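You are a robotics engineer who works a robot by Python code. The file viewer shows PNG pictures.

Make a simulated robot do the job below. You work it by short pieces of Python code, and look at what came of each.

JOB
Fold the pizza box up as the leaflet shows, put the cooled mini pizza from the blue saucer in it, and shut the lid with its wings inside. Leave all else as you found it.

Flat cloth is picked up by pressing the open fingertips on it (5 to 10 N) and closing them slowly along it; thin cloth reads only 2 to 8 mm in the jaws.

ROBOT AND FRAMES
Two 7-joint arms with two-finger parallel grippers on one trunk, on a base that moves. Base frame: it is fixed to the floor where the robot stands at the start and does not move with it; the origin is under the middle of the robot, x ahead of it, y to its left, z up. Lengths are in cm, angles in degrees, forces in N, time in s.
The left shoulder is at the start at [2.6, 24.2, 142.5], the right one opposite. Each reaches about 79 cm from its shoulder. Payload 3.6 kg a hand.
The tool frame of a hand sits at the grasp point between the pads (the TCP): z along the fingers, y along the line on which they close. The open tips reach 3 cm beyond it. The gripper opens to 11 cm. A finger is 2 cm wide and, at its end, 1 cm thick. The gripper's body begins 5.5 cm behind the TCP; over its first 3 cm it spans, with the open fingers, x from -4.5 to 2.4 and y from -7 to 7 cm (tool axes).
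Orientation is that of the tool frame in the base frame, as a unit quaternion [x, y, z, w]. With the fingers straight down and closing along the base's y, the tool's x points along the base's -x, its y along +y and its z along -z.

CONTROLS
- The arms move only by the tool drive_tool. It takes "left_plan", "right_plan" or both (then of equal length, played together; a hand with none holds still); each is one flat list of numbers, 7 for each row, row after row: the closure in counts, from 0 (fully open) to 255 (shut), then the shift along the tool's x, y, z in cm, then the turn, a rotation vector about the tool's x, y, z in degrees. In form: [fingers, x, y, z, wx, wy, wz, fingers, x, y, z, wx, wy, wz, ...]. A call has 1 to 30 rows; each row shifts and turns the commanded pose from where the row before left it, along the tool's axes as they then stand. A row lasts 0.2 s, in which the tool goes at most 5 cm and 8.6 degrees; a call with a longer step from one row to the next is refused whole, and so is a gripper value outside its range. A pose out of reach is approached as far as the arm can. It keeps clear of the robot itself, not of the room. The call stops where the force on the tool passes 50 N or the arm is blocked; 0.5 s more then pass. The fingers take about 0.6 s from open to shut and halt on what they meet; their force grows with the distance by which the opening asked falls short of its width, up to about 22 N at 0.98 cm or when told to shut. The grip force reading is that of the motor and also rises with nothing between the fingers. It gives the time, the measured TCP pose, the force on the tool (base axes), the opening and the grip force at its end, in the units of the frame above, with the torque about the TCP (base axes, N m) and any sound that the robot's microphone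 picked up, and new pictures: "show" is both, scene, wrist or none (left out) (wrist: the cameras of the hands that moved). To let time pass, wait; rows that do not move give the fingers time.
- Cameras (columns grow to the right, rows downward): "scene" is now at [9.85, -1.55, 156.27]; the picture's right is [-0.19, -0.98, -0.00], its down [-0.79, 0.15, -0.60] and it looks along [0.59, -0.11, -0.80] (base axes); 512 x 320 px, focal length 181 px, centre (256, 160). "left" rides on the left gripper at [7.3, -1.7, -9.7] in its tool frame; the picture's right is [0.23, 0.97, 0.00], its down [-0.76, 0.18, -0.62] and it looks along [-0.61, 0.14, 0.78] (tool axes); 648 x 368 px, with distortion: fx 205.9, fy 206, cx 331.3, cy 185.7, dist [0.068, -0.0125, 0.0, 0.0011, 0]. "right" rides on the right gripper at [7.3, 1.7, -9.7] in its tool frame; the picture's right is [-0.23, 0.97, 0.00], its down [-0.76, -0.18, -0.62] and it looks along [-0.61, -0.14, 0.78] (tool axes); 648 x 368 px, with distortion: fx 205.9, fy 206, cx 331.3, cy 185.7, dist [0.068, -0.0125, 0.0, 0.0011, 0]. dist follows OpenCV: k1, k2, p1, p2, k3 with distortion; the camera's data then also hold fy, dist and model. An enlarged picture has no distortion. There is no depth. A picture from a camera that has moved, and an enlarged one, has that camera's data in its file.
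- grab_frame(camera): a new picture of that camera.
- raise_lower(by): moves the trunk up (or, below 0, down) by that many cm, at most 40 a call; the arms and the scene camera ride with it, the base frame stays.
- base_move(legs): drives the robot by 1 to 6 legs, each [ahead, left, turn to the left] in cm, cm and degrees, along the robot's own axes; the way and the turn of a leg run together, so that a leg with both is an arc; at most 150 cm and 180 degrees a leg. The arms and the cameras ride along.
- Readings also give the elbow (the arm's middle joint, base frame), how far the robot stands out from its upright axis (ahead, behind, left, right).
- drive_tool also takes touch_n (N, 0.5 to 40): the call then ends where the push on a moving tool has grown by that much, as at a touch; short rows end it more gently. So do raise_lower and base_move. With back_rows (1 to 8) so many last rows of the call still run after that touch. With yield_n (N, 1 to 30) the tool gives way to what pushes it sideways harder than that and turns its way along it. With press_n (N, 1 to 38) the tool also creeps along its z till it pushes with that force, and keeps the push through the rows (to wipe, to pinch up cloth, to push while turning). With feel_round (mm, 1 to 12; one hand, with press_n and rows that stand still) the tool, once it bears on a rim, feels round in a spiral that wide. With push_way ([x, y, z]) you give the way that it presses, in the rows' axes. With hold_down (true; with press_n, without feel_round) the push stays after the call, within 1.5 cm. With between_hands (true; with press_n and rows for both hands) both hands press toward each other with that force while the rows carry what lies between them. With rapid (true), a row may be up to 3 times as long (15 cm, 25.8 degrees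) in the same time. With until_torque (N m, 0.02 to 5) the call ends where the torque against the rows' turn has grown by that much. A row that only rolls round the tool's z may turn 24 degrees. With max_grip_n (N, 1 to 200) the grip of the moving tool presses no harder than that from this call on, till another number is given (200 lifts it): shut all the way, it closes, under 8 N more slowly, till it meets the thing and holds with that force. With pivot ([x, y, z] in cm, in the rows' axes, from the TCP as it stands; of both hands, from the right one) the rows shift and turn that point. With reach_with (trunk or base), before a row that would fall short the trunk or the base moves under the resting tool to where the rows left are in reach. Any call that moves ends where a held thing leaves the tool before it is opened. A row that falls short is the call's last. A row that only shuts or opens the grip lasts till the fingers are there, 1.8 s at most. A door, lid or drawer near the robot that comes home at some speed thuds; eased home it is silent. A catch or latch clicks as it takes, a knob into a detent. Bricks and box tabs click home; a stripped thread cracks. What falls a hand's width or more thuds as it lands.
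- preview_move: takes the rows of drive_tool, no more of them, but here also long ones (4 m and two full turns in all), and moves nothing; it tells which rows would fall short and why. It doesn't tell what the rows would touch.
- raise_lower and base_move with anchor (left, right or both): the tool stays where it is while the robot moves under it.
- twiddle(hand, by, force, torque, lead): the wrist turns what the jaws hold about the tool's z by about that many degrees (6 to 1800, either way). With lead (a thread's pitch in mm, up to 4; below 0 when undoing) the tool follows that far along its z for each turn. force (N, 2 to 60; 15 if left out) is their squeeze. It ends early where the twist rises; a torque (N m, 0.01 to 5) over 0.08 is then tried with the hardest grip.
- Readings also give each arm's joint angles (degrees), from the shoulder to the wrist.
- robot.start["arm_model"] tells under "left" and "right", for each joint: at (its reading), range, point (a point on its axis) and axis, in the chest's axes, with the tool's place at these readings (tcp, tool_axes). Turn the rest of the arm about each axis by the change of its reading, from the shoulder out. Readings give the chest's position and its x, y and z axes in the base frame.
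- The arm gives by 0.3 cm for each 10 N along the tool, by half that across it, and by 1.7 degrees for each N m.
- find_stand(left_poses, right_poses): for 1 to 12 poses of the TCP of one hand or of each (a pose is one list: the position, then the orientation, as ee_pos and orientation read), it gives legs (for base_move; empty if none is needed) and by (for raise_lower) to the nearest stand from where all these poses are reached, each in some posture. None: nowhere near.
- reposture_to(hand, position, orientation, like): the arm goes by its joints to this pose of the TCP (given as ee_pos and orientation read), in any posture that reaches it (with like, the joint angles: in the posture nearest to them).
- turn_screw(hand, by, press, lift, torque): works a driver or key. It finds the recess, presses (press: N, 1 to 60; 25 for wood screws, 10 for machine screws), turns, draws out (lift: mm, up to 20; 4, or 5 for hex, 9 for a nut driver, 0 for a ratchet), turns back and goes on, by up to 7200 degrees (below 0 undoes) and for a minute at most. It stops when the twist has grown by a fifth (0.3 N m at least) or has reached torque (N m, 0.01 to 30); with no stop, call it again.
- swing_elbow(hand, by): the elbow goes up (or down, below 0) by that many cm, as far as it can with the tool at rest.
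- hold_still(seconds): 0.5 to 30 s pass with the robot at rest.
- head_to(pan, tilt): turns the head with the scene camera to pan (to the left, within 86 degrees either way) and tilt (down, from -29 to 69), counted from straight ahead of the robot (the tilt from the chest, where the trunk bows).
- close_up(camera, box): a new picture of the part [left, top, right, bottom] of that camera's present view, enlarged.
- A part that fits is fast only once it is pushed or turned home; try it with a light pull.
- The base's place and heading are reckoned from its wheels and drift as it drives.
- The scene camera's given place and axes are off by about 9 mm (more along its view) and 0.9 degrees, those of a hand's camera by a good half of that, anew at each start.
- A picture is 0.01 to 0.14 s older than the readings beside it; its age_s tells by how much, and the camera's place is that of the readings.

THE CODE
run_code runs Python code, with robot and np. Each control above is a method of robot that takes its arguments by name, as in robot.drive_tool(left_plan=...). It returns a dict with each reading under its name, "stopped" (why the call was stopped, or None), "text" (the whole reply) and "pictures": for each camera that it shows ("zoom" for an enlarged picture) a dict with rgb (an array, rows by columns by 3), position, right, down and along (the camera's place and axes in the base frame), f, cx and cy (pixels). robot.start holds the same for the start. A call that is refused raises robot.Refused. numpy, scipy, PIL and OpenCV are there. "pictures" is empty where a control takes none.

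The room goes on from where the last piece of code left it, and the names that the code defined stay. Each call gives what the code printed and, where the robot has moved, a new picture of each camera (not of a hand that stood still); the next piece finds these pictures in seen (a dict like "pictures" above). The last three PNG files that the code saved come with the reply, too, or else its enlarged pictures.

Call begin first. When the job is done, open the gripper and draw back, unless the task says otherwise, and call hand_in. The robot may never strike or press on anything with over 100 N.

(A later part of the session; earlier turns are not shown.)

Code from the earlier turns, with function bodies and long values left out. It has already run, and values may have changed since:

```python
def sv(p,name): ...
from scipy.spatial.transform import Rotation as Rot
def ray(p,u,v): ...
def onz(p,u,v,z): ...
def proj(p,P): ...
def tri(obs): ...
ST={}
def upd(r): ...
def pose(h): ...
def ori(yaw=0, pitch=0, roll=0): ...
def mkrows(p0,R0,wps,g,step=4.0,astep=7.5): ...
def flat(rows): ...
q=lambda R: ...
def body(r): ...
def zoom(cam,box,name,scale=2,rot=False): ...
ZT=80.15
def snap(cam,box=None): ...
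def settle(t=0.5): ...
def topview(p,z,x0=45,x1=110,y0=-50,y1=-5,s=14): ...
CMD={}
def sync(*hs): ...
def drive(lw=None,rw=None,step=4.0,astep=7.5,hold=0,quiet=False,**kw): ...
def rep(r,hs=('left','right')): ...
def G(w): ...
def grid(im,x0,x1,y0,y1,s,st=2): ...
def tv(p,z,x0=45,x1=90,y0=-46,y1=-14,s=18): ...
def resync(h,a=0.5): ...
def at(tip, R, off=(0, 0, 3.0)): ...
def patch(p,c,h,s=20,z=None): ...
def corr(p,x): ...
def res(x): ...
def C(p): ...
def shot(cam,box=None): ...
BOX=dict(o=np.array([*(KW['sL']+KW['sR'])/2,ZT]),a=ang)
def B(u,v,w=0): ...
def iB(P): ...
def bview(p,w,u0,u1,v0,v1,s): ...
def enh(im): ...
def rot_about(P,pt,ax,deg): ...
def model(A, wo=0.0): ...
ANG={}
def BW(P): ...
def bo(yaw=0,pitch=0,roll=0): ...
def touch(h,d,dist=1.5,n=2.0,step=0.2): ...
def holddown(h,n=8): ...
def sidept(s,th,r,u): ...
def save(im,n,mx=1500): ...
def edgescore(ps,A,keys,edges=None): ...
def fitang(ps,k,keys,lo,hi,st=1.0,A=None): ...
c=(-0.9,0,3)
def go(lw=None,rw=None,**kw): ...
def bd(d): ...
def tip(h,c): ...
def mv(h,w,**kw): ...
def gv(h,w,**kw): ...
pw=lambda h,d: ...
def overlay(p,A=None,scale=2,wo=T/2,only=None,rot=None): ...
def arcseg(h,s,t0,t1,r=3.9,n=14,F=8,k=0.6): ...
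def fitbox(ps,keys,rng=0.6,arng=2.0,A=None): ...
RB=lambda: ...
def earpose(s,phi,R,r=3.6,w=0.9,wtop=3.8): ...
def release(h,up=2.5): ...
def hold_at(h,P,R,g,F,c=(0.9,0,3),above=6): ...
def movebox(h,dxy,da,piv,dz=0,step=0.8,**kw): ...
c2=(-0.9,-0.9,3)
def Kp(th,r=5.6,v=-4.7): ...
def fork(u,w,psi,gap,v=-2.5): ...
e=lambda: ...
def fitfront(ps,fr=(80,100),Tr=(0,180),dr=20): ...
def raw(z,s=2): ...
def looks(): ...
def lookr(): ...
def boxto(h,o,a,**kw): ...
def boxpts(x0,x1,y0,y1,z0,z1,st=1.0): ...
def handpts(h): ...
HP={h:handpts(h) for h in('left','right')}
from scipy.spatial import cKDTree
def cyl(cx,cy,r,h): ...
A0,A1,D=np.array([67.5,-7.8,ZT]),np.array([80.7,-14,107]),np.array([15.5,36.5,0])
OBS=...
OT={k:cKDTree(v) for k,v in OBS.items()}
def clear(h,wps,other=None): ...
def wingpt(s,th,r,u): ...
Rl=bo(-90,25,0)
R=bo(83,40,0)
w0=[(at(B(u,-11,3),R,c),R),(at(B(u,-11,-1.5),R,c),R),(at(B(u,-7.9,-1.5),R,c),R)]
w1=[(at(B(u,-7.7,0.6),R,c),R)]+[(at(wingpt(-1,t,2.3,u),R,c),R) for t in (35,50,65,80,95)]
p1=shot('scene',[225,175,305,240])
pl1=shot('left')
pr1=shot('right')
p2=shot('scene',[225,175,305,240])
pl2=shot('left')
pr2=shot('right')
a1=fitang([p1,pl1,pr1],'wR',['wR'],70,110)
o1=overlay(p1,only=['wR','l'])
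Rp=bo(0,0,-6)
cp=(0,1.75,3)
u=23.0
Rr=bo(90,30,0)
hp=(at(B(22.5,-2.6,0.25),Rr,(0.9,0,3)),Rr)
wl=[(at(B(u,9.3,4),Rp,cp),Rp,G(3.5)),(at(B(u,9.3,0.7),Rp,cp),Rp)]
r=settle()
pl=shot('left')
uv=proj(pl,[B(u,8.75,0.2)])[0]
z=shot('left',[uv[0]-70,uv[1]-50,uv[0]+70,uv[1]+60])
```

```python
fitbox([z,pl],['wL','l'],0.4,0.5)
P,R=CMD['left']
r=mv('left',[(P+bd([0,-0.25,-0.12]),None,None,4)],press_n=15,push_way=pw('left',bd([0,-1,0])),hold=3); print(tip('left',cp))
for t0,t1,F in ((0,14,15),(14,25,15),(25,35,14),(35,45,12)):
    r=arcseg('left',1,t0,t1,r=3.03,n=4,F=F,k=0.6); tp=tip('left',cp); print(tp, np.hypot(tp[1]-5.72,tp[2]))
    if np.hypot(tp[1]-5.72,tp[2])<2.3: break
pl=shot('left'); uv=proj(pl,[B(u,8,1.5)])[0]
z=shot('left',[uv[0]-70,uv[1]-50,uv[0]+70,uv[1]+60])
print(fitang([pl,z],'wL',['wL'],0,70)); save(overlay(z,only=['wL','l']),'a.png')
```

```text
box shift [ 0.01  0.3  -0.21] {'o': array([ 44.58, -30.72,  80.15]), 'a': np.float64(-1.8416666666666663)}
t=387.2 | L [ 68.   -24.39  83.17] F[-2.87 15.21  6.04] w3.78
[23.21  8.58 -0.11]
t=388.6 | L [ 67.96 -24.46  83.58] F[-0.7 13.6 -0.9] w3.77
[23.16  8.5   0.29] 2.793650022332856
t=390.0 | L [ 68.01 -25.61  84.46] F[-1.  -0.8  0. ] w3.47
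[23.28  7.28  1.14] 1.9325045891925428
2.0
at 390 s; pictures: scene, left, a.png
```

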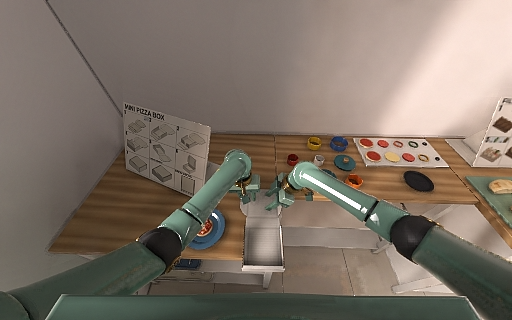

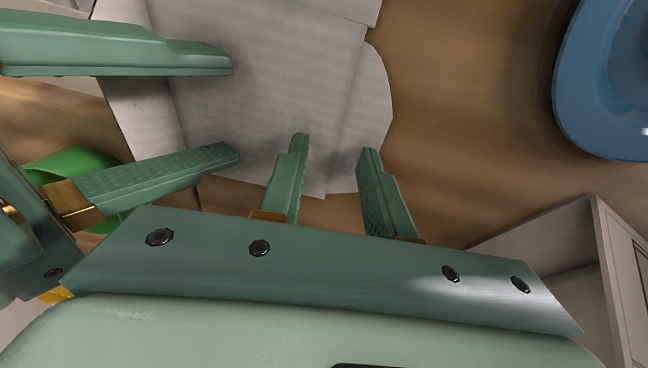

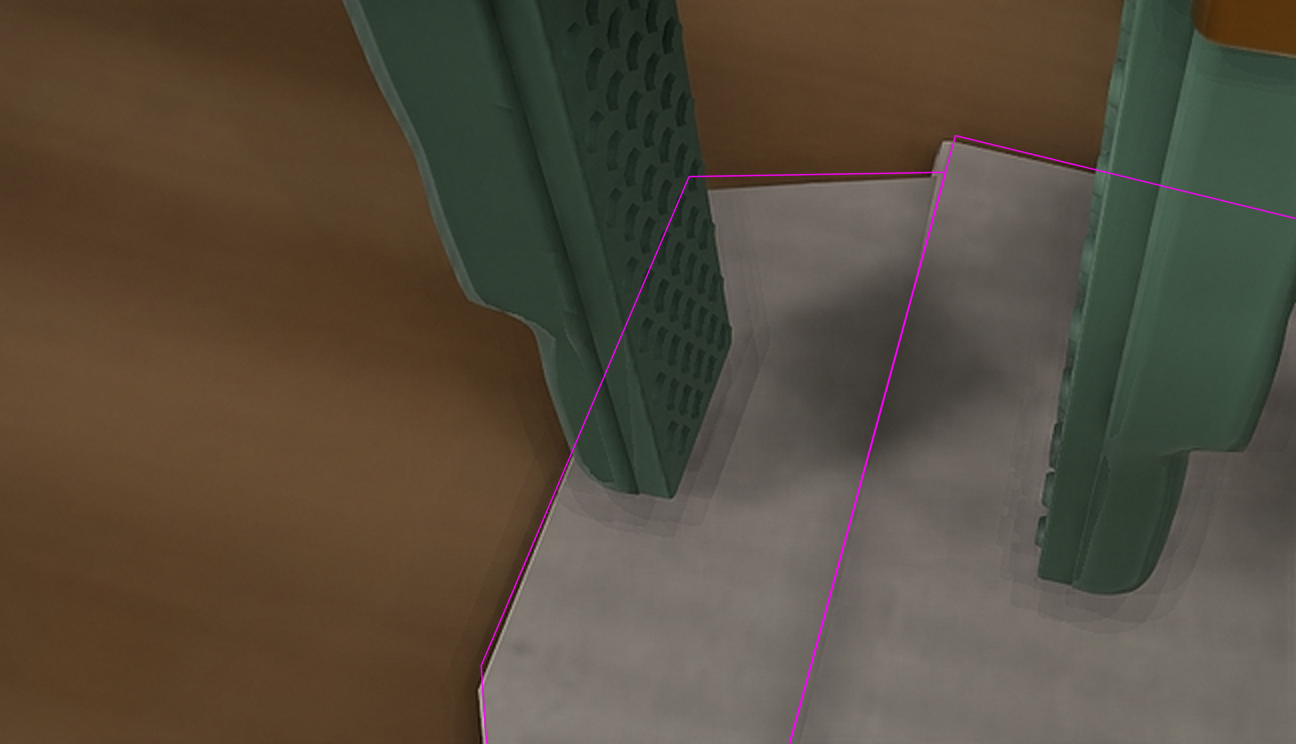

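```python
def wingtry(roll=-4.5,gap=4.0,F=13,n=8,t1=44,u=23.0,dz=-0.15):
    global cp
    sync('left'); Rp=bo(0,0,roll); cp=(0,gap/2,3)
    go([(CMD['left'][0]+[0,0,0.6],None),(at(B(u,9.3,1.6),Rp,cp),Rp,G(gap)),(at(B(u,9.2,0.6),Rp,cp),Rp)],None,hold=2,quiet=True)
    touch('left',[0,0,-1],n=3); settle(); sync('left'); P,R=CMD['left']
    r=mv('left',[(P+bd([0,-0.3,dz]),None,None,4)],press_n=F,push_way=pw('left',bd([0,-1,0])),hold=2); print(tip('left',cp),tip('left',(0,-gap/2,3)))
    r=arcseg('left',1,0,t1,r=3.03,n=n,F=F,k=0.6); tp=tip('left',cp); print(tp, np.hypot(tp[1]-5.72,tp[2]))
    pl=shot('left'); uv=proj(pl,[B(u,8,1.5)])[0]
    z=shot('left',[uv[0]-70,uv[1]-50,uv[0]+70,uv[1]+60])
    print(fitang([pl,z],'wL',['wL'],0,70)); save(overlay(z,only=['wL','l']),'a.png')
wingtry()
```

```text
t=392.6 | L [ 67.71 -23.97  83.11] F[ 0.4 -0.2  0.4] w4.05
   > stopped in row 5 (left hand): the force on the tool changed by as much as was asked; the commanded pose now lies on the row's line, as far along as the tool got
t=394.4 | L [ 67.63 -24.78  83.22] F[-1.36 12.03  5.35] w4.32
[22.84  8.5  -0.04] [22.86  4.51  0.19]
t=396.6 | L [ 67.55 -27.45  84.88] F[0.3 0.2 0. ] w4.05
[22.84  5.78  1.59] 1.5877487687749214
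0.0
at 397 s; pictures: scene, left, a.png
```

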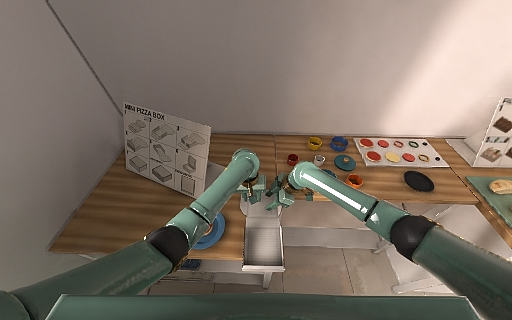

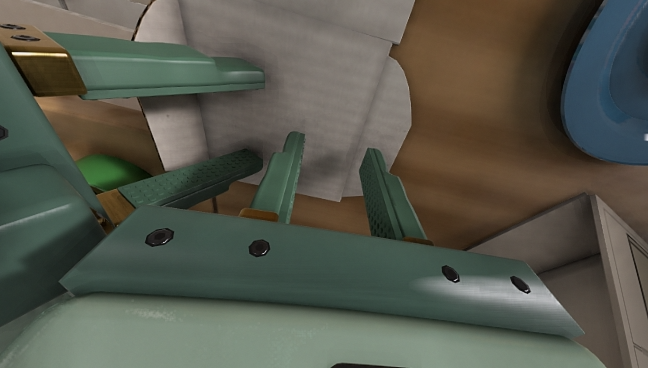

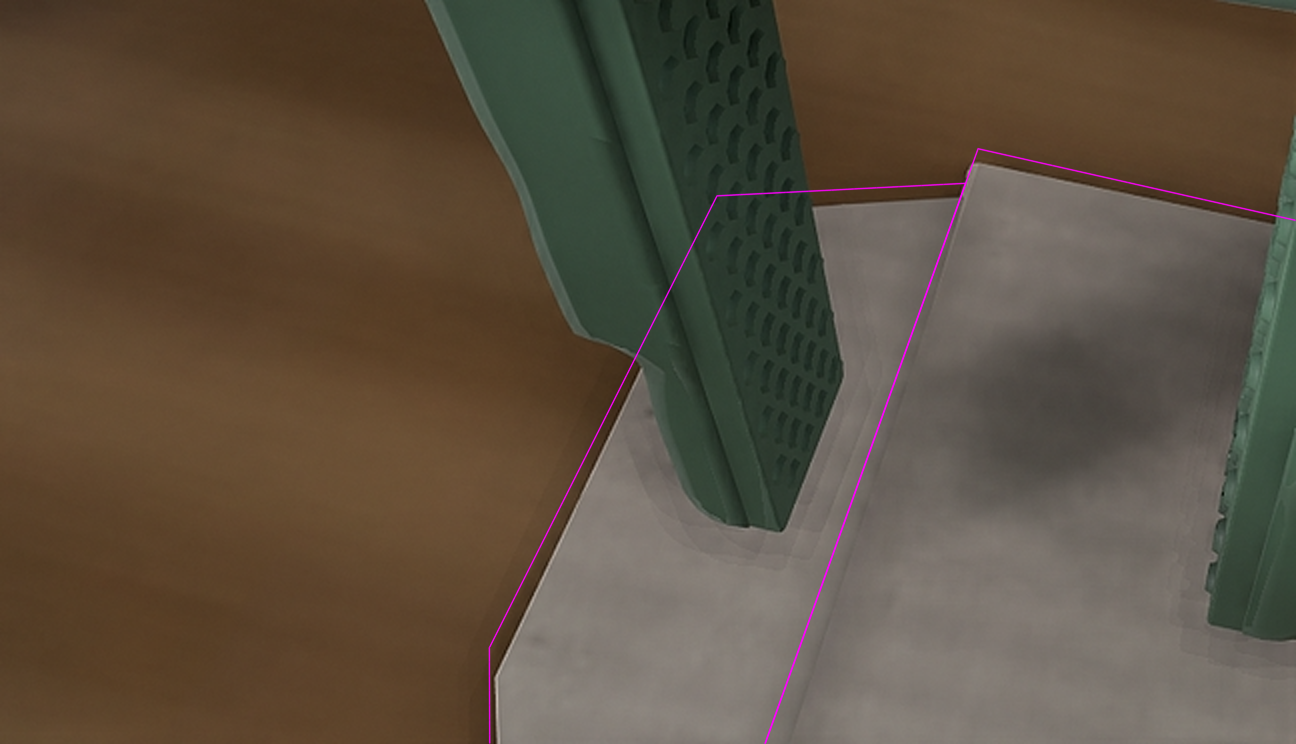

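```python
sync('left'); ANG['wL']=0
go([(CMD['left'][0]+bd([0,4,4]),None),([54,-8,98],bo(-45,10,0),255)],None)
release('right',5)
R=bo(0,0,0)
go(None,[(at(B(18,-6,9),bo(60,15,0)),bo(60,15,0),G(3)),(at(B(10.5,-6.2,8),R),R)],hold=1)
ps=shot('scene',[215,175,305,285]); fitbox([ps,shot('right')],['l','wL','wR','b','t','sL'],0.4,1.0)
R=bo(0,0,0)
go(None,[(at(B(10.3,-6.2,7),R),R),(at(B(10.3,-6.2,1.2),R),R)],hold=1)
r=drive(None,[(CMD['right'][0],None,255,6)],max_grip_n=18)
sync('right'); P,R=CMD['right']
r=drive(None,[(P+[0,0,4.5],None)],step=1,hold=1)
piv=B(14,0,0); print(piv)
Q=Rot.from_euler('z',60,degrees=True)
w=[];Pc,Rc=CMD['right']
for k in range(3):
    Pc=piv+Q.apply(Pc-piv); Rc=Q*Rc; w.append((Pc+np.array([4,-1,0])*(k+1)/3,Rc))
print(robot.preview_move(right_plan=flat(mkrows(*CMD['right'],w,255,step=20,astep=30)))['text'])
save(raw(shot('scene',[205,165,315,290])),'a.png')
```

```text
t=399.5 | L [54.27 -8.04 98.4 ] F[-0.3 -0.4  0.9] w0.0
  !! right off by 1.37
t=404.5 | R [ 54.9  -37.48  91.11] F[-0.5  0.2  0.8] w2.96
box shift [ 0.07 -0.47  1.  ] {'o': array([ 44.65, -31.3 ,  80.15]), 'a': np.float64(-0.8416666666666663)}
t=405.8 | R [ 54.84 -37.7   84.16] F[ 0.5 -0.3 -0.1] w2.96
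t=408.0 | R [ 54.83 -37.67  84.2 ] F[ 0.07 -0.07  0.5 ] w0.25
t=409.4 | R [ 54.88 -37.63  88.86] F[ 0.  -0.2 -1.3] w0.25
[ 58.65 -31.51  80.15]
every row is in reach
at 409 s; pictures: scene, right, left, a.png
```

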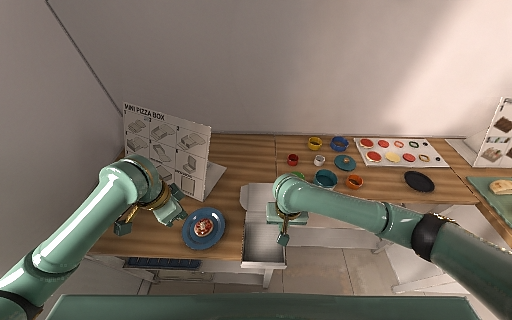

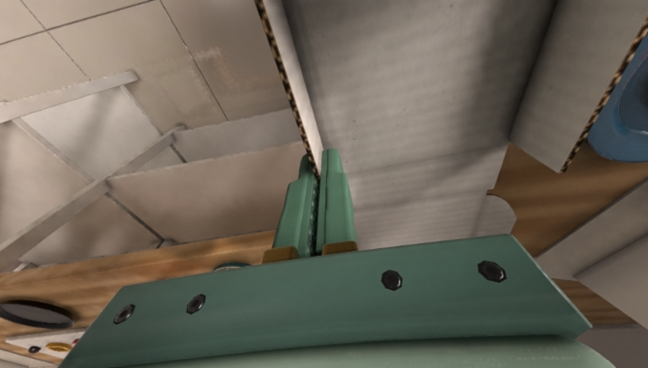

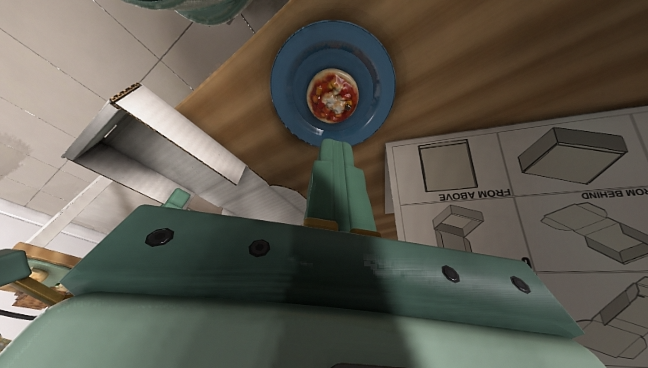

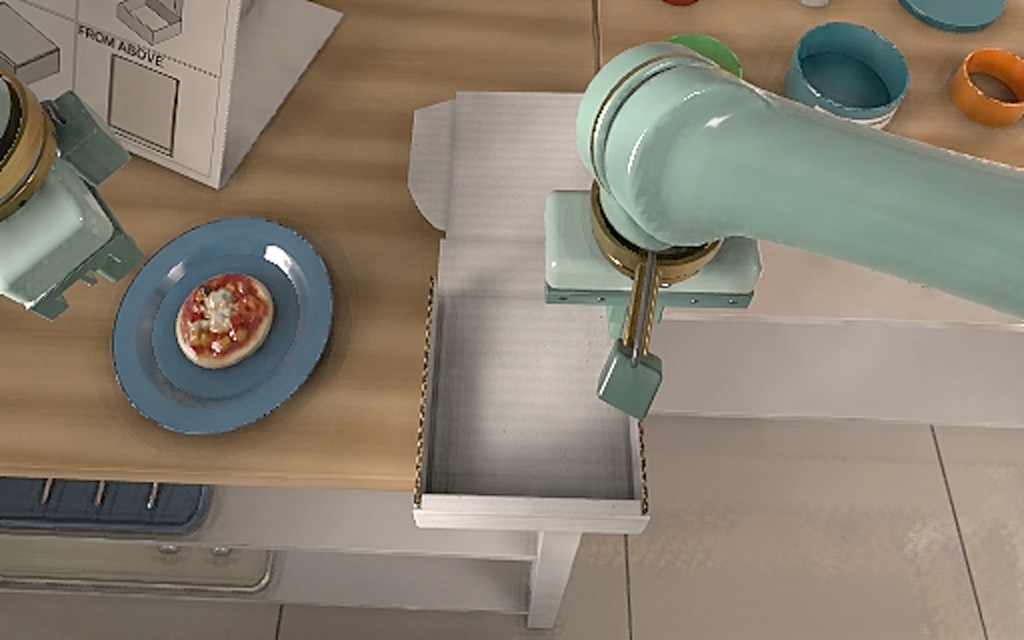

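```python
movebox('right',[2.4,-1.5],0.001,B(14,0,0),step=1.5)
piv=B(14,0,0); r=movebox('right',[0,0],178.2-BOX['a'],piv,step=1.5)
print(BOX, CMD['right'][0]); body(ST)
r=boxto('right',[76.65,-32.05],178.201)
clear('right',[CMD['right']])
save(raw(shot('scene',[205,155,315,280])),'a.png')
```

```text
t=410.4 | R [ 57.42 -39.2   88.96] F[ 0.2 -0.1 -0.3] w0.25
t=420.6 | R [ 65.13 -27.14  88.69] F[-0.2  0.4  0.1] w0.25
{'o': array([ 75.04, -33.45,  80.15]), 'a': np.float64(178.2)} [ 64.97 -26.91  88.7 ]
   trunk travel left (down, up) [-41.1, 35.2]
   robot x, y, heading [21.54, -30.21, 0.4]
   stands out [53.5, 32.6, 50.1, 30.1]
   chest position [23.84, -30.06, 129.82]
   chest axes [[0.9978, 0.0073, -0.0666], [-0.0073, 1.0, -0.0001], [0.0666, 0.0006, 0.9978]]
   left_elbow [33.05, 12.85, 105.64]
   right_elbow [50.9, -52.06, 110.81]
   left_joint angles [15.1, 38.7, -25.2, 132.8, 97.7, -137.4, 53.2]
   right_joint angles [55.8, 1.8, -76.6, 70.9, 83.5, -106.1, -78.7]
t=421.5 | R [ 66.64 -25.5   88.98] F[0.2 0.1 0.3] w0.25
right {}
at 422 s; pictures: scene, right, a.png
```

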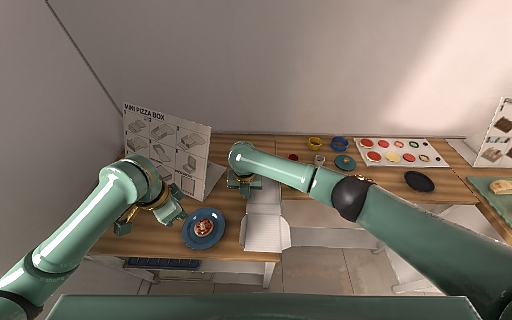

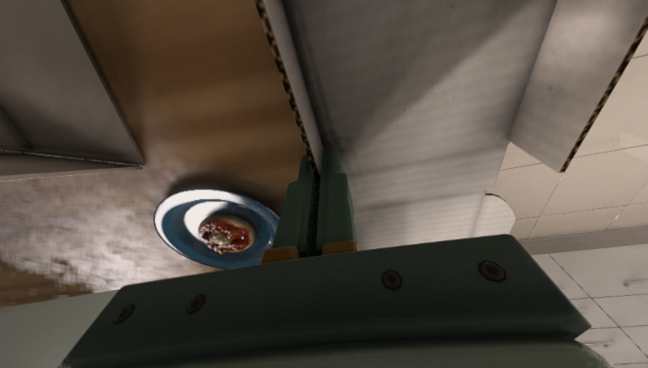

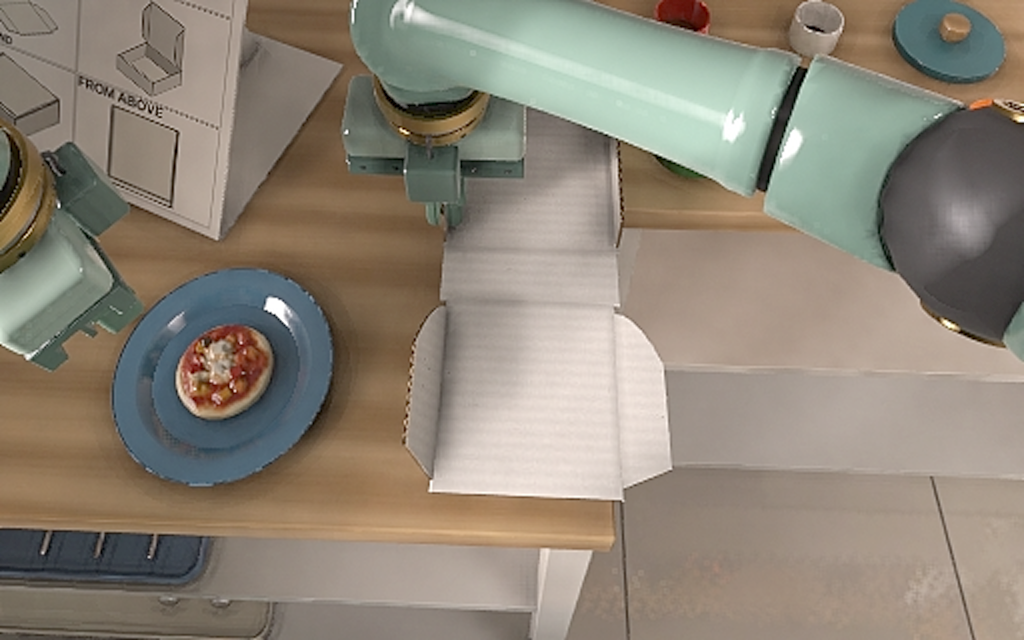

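```python
P,R=CMD['right']
r=drive(None,[(P+[0,0,-3.6],None)],step=1.0); touch('right',[0,0,-1],1.5,2.0)
r=drive(None,[(CMD['right'][0],None,G(3),4)],max_grip_n=200); sync('right')
go(None,[(CMD['right'][0]+[0,0,7],None),([60,-38,93],ori(130,0,0)),([55,-48,90],ori(88,30,0),255)],hold=1)
ps=shot('scene',[215,160,305,265]); fitbox([ps],['l','wL','wR','b'],0.6,2.0); save(overlay(ps),'a.png')
print('edge',iB([53,-36.9,ZT]))
```

```text
t=422.8 | R [ 66.66 -25.66  85.22] F[ 0.8 -0.3  0. ] w0.25
t=424.6 | R [ 66.6  -25.57  84.32] F[0.  0.8 1.3] w0.25
   > stopped in row 6 (right hand): the force on the tool changed by as much as was asked; the commanded pose now lies on the row's line, as far along as the tool got
t=425.7 | R [ 66.58 -25.62  84.29] F[0.19 0.23 0.09] w3.03
t=429.5 | R [ 55.18 -47.84  90.18] F[ 0.4 -0.6  0.8] w0.02
box shift [ 0.29 -0.07  0.  ] {'o': array([ 76.94, -32.12,  80.15]), 'a': np.float64(178.201)}
edge [23.78  5.53  0.  ]
at 430 s; pictures: scene, right, a.png
```

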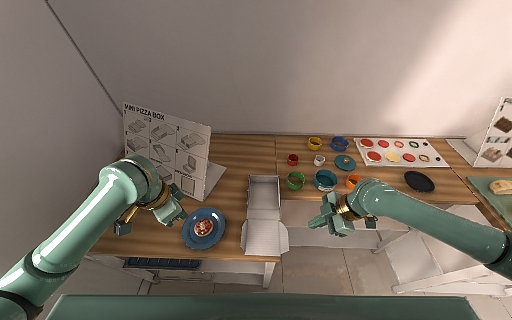

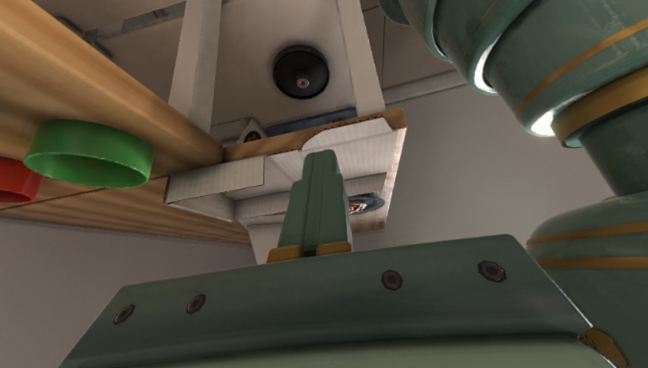

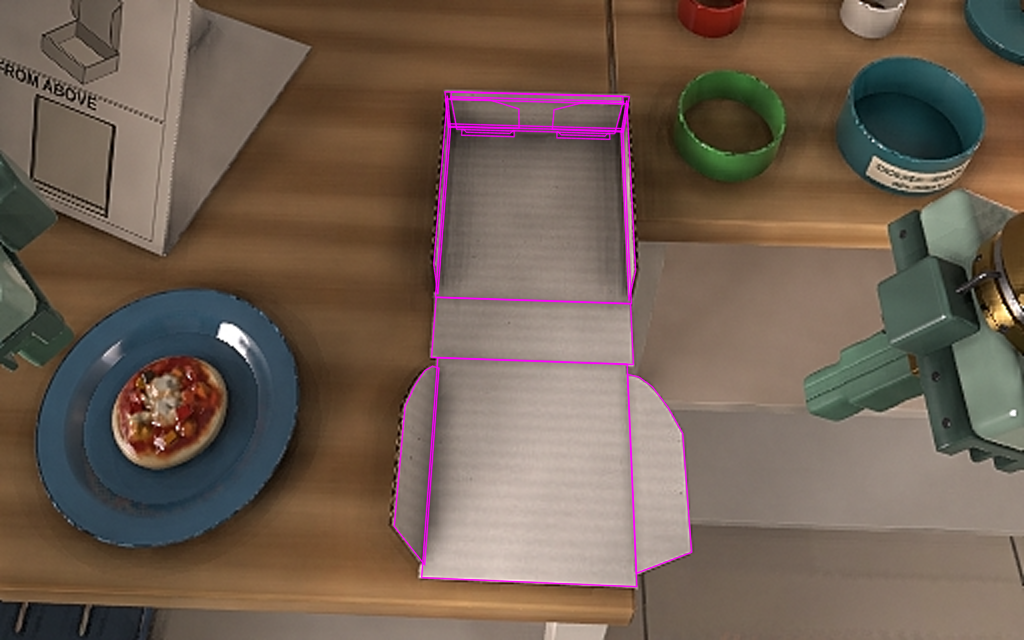

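```python
Rl=ori(-91.8,25,0); R=ori(88.2,40,0); u=23.0
go([(at(B(22.5,-8,9),Rl),Rl,G(5))],None)
hold_at('left',B(22.5,-1.0,0.25),Rl,G(5),20)
w0=[(at(B(u,11,3),R,c),R),(at(B(u,11,-1.5),R,c),R),(at(B(u,8.0,-1.5),R,c),R)]
w1=[(at(B(u,7.7,0.6),R,c),R)]+[(at(wingpt(1,t,2.3,u),R,c),R) for t in (35,50,65,80,94)]
go(None,w0,hold=1,step=2); print(tip('right',c))
r=drive(None,w1,step=0.5,hold=2); print(tip('right',c))
bx=[225,200,305,265]
p1=shot('scene',bx); pl1=shot('left'); pr1=shot('right')
r=drive(None,[(at(wingpt(1,t,2.3,u),R,c),R) for t in (80,65,50)]+[(at(B(u,11,2.5),R,c),R)],step=0.7,hold=2)
p2=shot('scene',bx); pl2=shot('left'); pr2=shot('right')
a1=fitang([p1,pl1,pr1],'wL',['wL'],70,110); o1=overlay(p1,only=['wL','l'])
print(a1,fitang([p2,pl2,pr2],'wL',['wL'],30,80))
save(np.hstack([o1,overlay(p2,only=['wL','l'])]),'a.png')
```

```text
t=431.4 | L [ 54.89 -22.42  91.4 ] F[-0.3 -0.2 -0.1] w4.95
t=435.9 | L [ 54.35 -29.82  83.54] F[ 0.2 -0.5  1.1] w4.93
   > stopped in row 8 (left hand): the force on the tool changed by as much as was asked; the commanded pose now lies on the row's line, as far along as the tool got
touch left [22.65 -1.13  0.29]
t=437.1 | L [ 54.35 -29.81  83.49] F[-2.96  3.01 16.24] w4.93
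t=440.0 | R [ 53.6  -41.79  80.38] F[ 0.2 -0.5 -0.4] w0.02
[23.02  7.79 -1.5 ]
t=443.5 | R [ 53.73 -39.99  84.26] F[-0.47 -4.78 -0.52] w0.02
[22.95  5.99  2.38]
t=446.0 | R [ 53.54 -45.19  84.44] F[0.15 0.05 0.34] w0.02
86.0 51.0
at 446 s; pictures: scene, right, left, a.png
```

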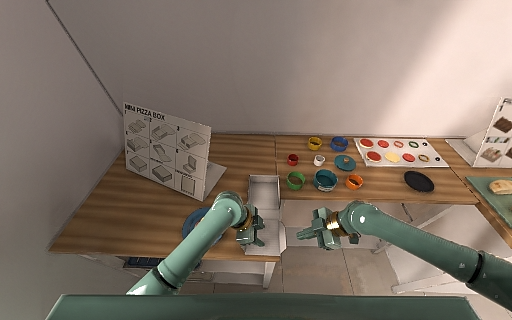

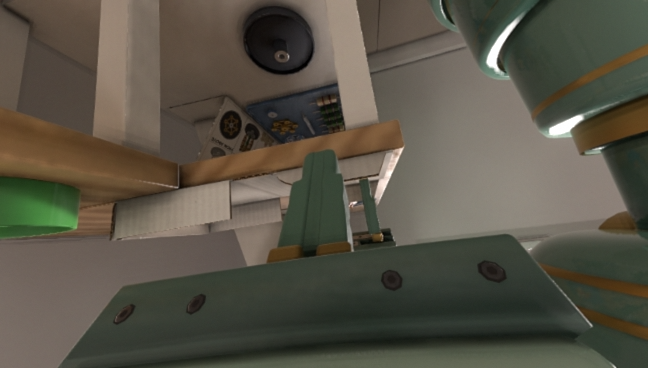

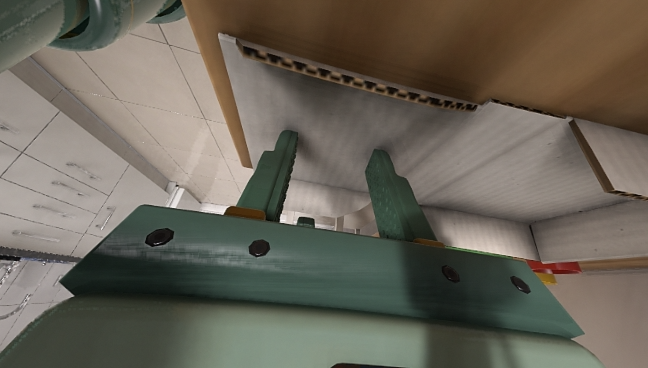

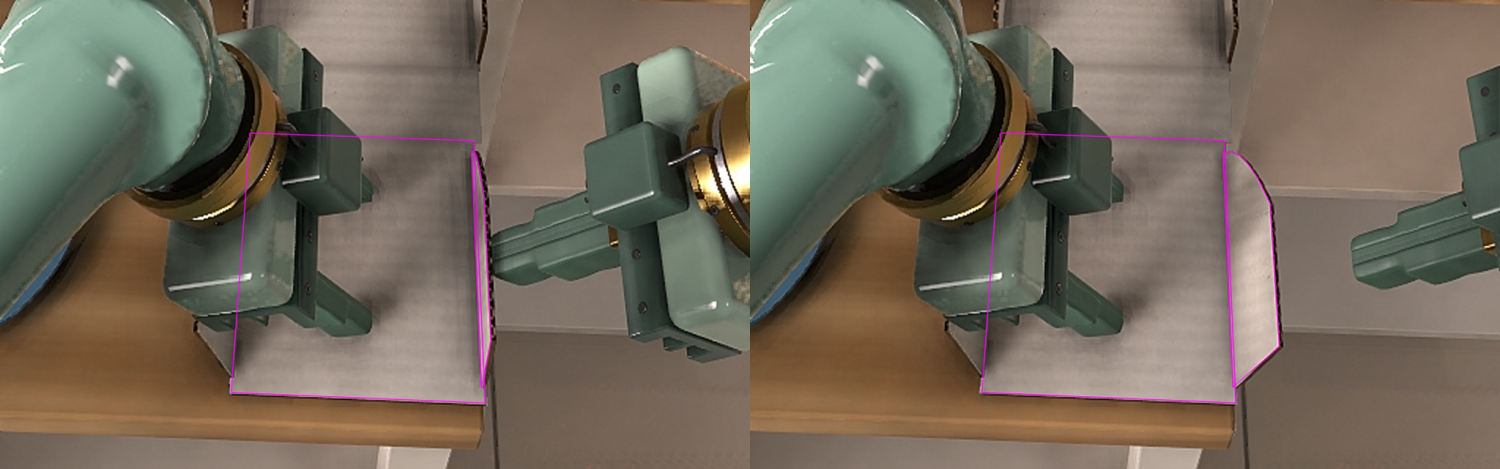

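```python
r=drive(None,[(at(wingpt(1,t,2.3,u),R,c),R) for t in (50,65,80,92,101)],step=0.5,hold=1); print(tip('right',c))
r=drive(None,[(at(wingpt(1,t,2.3,u),R,c),R) for t in (80,65,50)]+[(at(B(u,11,2.5),R,c),R)],step=0.7,hold=2)
p2=shot('scene',bx); pl2=shot('left'); pr2=shot('right')
print(fitang([p2,pl2,pr2],'wL',['wL'],30,80))
for uv in ((450,20),(490,70),(520,100),(545,130),(585,150),(610,190),(530,245)):
    o,d=ray(pr2,*uv); cen=np.array([22.5,-30.2]); t=((cen-o[:2])@d[:2])/(d[:2]@d[:2]); q=o+t*d; print(uv,q,np.linalg.norm(q[:2]-cen))
```

```text
t=449.0 | R [ 53.64 -39.74  84.4 ] F[-0.9 -4.8 -0.2] w0.02
[23.05  5.74  2.52]
t=451.5 | R [ 53.6  -45.17  84.39] F[-0.09 -0.48  0.03] w0.02
56.0
(450, 20) [ 33.89 -24.13  56.85] 12.905172226752404
(490, 70) [ 31.16 -24.75  67.42] 10.234015992696314
(520, 100) [ 29.42 -25.37  73.23] 8.441021500449372
(545, 130) [ 28.39 -25.83  78.13] 7.334812435920354
(585, 150) [ 26.42 -26.92  81.7 ] 5.10853994117776
(610, 190) [ 26.04 -27.17  86.53] 4.656302527942023
(530, 245) [ 33.07 -24.27  91.8 ] 12.115332954205673
at 452 s; pictures: scene, 510_zoom.png
```

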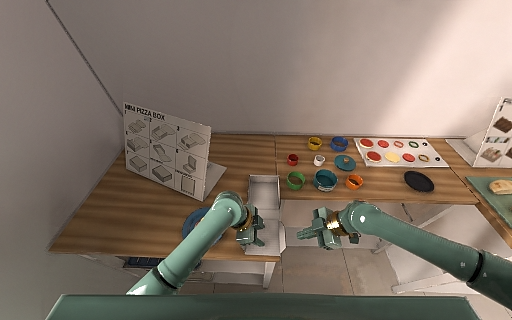

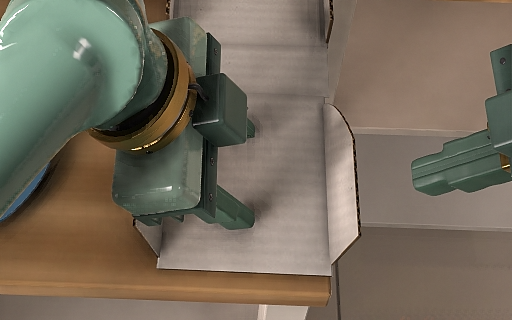

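```python
go(None,[([52,-52,92],ori(88,40,0))])
release('left',6)
Rl=ori(-91.8,15,0)
hp=(at(B(8,-1.0,0.25),Rl,(0.9,0,3)),Rl); clear('left',[hp,(hp[0]+[0,0,6],Rl)])
go([(hp[0]+[0,0,6.5],Rl,G(5)),(hp[0]+[0,0,0.8],Rl)],None,hold=1)
touch('left',[0,0,-1]); settle(); sync('left'); P,R=CMD['left']
drive([(P+[0,0,-0.35],None)],None,hold=2)
for k in range(3): movebox('left',[-3.07,1.0],1e-4,B(8,0,0),step=0.6)
release('left',1.5)
ps=shot('scene',[215,170,305,290]); fitbox([ps],['l','wL','wR','b','t'],1.2,2.0); save(overlay(ps),'a.png')
```

```text
t=452.6 | R [ 52.18 -52.07  92.06] F[-0.1  0.1 -0.2] w0.02
  !! left off by 0.81
left {}
t=456.2 | L [ 68.99 -31.03  84.66] F[-0.4  0.3 -0.9] w4.95
t=458.0 | L [ 69.03 -31.17  83.49] F[ 0.8 -0.4  1.5] w4.95
   > stopped in row 7 (left hand): the force on the tool changed by as much as was asked; the commanded pose now lies on the row's line, as far along as the tool got
t=459.2 | L [ 69.02 -31.17  83.47] F[0.22 0.37 7.88] w4.95
t=460.8 | L [ 66.16 -30.28  83.49] F[ 2.7 -1.4  7.7] w4.93
t=462.4 | L [ 62.89 -29.39  83.36] F[ 2.6 -0.3  8.4] w4.93
t=464.0 | L [ 59.78 -28.26  83.41] F[ 4.1 -1.1  8.4] w4.93
box shift [ 1.02 -0.22  1.  ] {'o': array([ 68.75, -29.23,  80.15]), 'a': np.float64(179.2013)}
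at 465 s; pictures: scene, right, left, a.png
```

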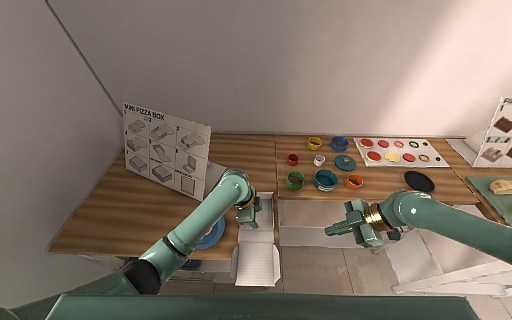

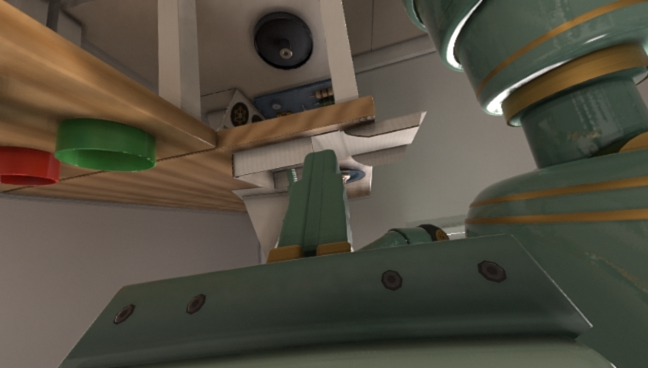

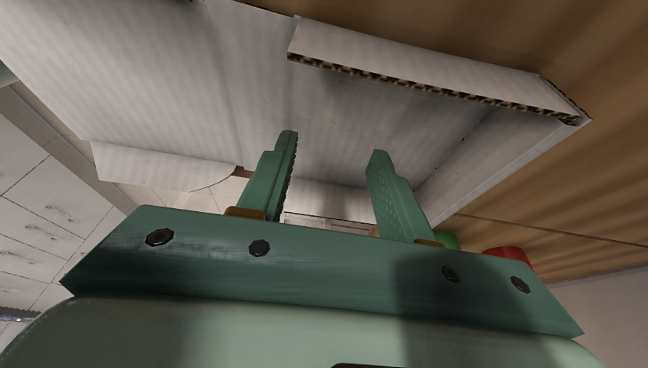

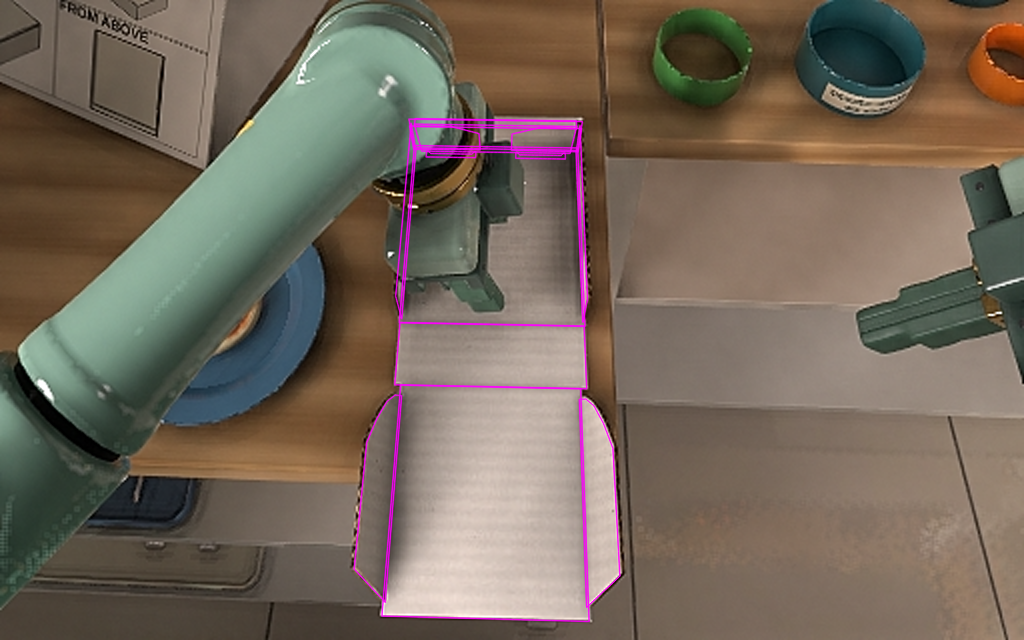

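```python
Rl=ori(-90.8,20,0)
hp=(at(B(2.8,-1.0,0.25),Rl,(0.9,0,3)),Rl); clear('left',[hp])
go([(CMD['left'][0],None,G(1.2),3),(hp[0]+[0,0,1.0],Rl)],None,hold=1)
touch('left',[0,0,-1]); print(tip('left',(0.9,0,3))); holddown('left',15)
R=ori(89.2,45,0)
def Lp(th,r=11.0,v=4.7):
    t=np.radians(th); return B(12.55+r*np.cos(t)+.125*np.sin(t),v,.125+r*np.sin(t)-.125*np.cos(t)-1.02)
w0=[(at(B(23.6,12,3),R,c2),R),(at(B(23.6,11,-1.6),R,c2),R),(at(B(23.6,4.7,-1.6),R,c2),R)]
w1=[(at(Lp(t),R,c2),R) for t in range(0,91,10)]
print(robot.preview_move(right_plan=flat(mkrows(*CMD['right'],w0+w1,255,step=30,astep=30)))['text']); clear('right',w0+w1)
print(B(23.6,4.7,0))
```

```text
left {'saucer': 5.5, 'leaf': 7.4, 'zmin': 7.7}
t=466.7 | L [ 65.8  -27.87  84.58] F[ 0.2  0.3 -0.8] w1.15
t=468.8 | L [ 65.87 -27.99  83.57] F[-0.5 -0.1  1.1] w1.16
   > stopped in row 8 (left hand): the force on the tool changed by as much as was asked; the commanded pose now lies on the row's line, as far along as the tool got
[ 2.89 -1.01  0.29]
t=470.0 | L [ 65.87 -27.97  83.53] F[-2.1  -0.18 12.42] w1.15
every row is in reach
right {'zmin': -1.0}
[ 45.09 -33.6   80.15]
at 470 s; pictures: scene, left
```

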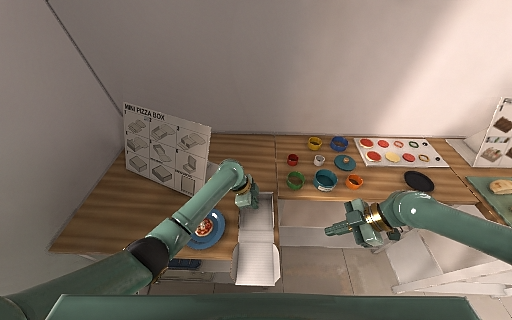

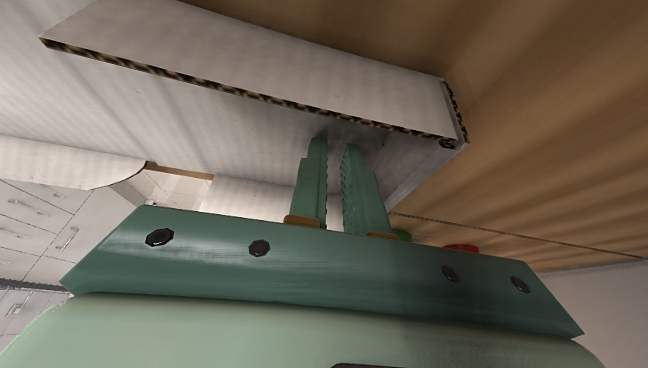

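```python
go(None,w0,hold=1,step=2); print(tip('right',c2))
r=drive(None,w1[:5],step=0.8,hold=1); print(tip('right',c2))
ps=shot('scene',[215,170,305,290]); save(raw(ps),'a.png')
```

```text
t=473.5 | R [ 44.21 -36.5   79.78] F[ 0.9  0.4 -0.1] w0.02
[23.54  4.85 -1.86]
t=476.7 | R [ 46.72 -36.46  87.94] F[-2.1 -1.2  0.3] w0.02
[21.04  4.78  6.3 ]
at 477 s; pictures: scene, right, a.png
```

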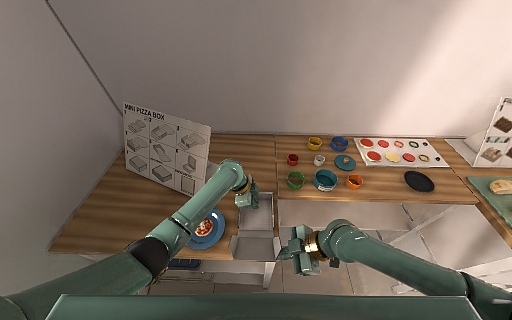

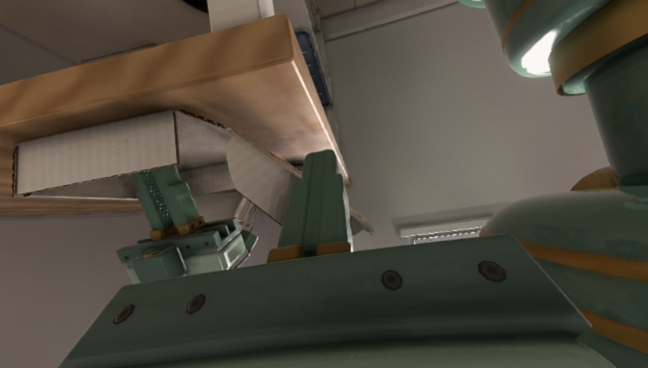

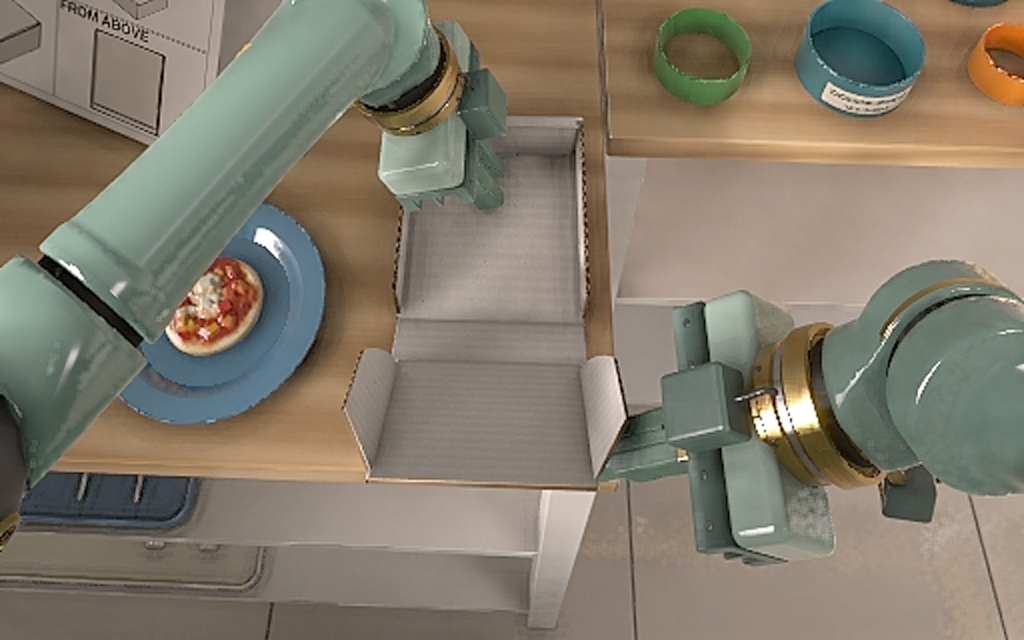

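```python
r=drive(None,[(at(Lp(t,v=v),R,c2),R) for t,v in ((50,4.7),(60,4.5),(70,4.2),(80,4.0))],step=0.8,hold=2); print(tip('right',c2))
ps=shot('scene',[215,170,305,290]); pr=shot('right'); pl=shot('left')
def fitlid(ps,br,lr,st=2):
    cand=[(b,l) for b in np.arange(br[0],br[1]+.1,st) for l in np.arange(lr[0],lr[1]+.1,st)]
    s=[edgescore(ps,{**ANG,'b':b,'l':l},['b','l','wL','wR']) for b,l in cand]; ANG['b'],ANG['l']=[float(x) for x in cand[int(np.argmax(s))]]; print('b,l',ANG['b'],ANG['l'])
fitlid([ps,pr,pl],(56,84),(0,30)); save(overlay(ps),'a.png'); save(overlay(pr),'b.png')
```

```text
t=479.6 | R [ 53.13 -35.8   91.73] F[-0.55 -2.2  -0.75] w0.02
[14.62  4.03 10.09]
b,l 72.0 8.0
at 480 s; pictures: scene, right, a.png, b.png
```

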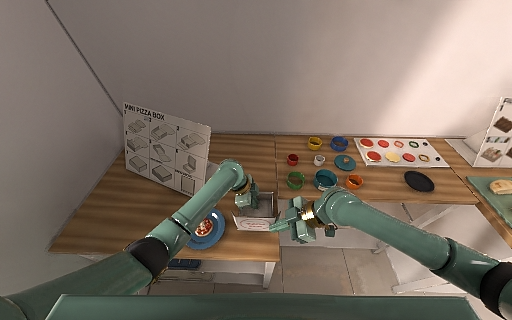

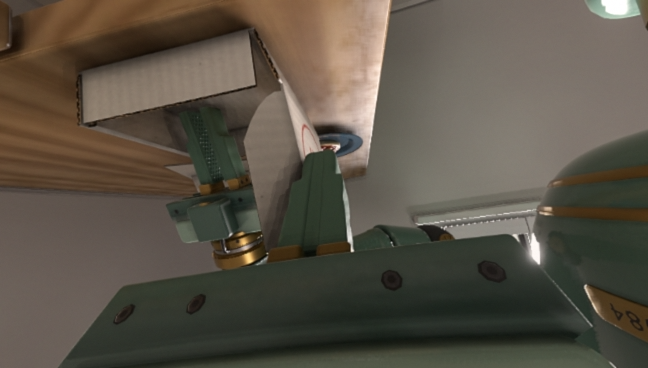

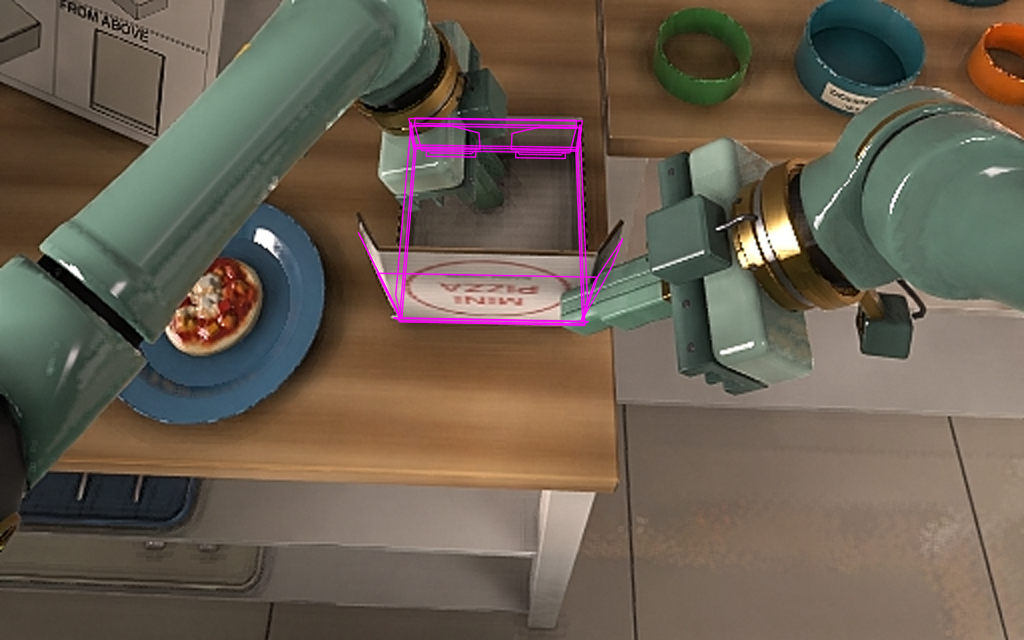

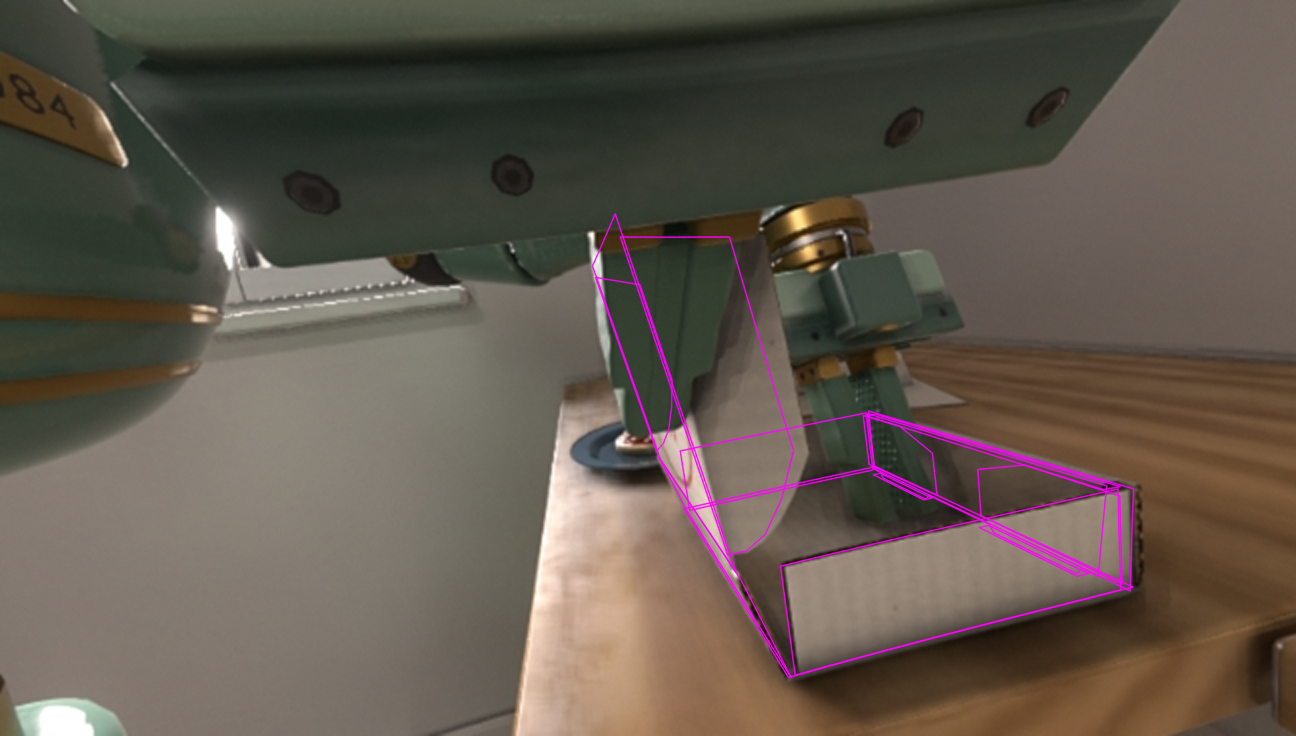

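```python
r=drive(None,[(at(Lp(t,v=v),R,c2),R) for t,v in ((70,4.2),(60,4.5),(50,4.7),(40,4.7),(30,4.7))]+[(at(Lp(28,v=11),R,c2),R)],step=1.0,hold=1)
go(None,[([50,-52,93],ori(88,35,0))])
release('left',7)
go([([58,-18,93],ori(-90,10,0),G(9)),([57,-11,90],ori(-90,0,0))],None,hold=2)
pz1=shot('left'); uv=proj(pz1,[[57,-10.2,81.5]])[0]; pz1=shot('left',[uv[0]-90,max(0,uv[1]-70),uv[0]+90,uv[1]+70]); save(raw(pz1),'a.png')
pr=shot('right'); uv=proj(pr,[[57,-10.2,81.5]])[0]; print(uv)
ps=shot('scene',[170,170,305,290]); fitlid([ps,pr],(36,60),(0,10))
```

```text
t=483.4 | R [ 45.45 -42.73  85.93] F[-0.3 -0.5 -0.3] w0.02
t=484.7 | R [ 50.05 -51.82  93.52] F[ 1.3 -0.7  1.3] w0.02
  !! left off by 0.93
t=488.4 | L [ 56.99 -11.    90.13] F[-0.21  0.49 -0.05] w8.97
[330.99 188.12]
b,l 38.0 4.0
at 488 s; pictures: scene, right, left, a.png
```

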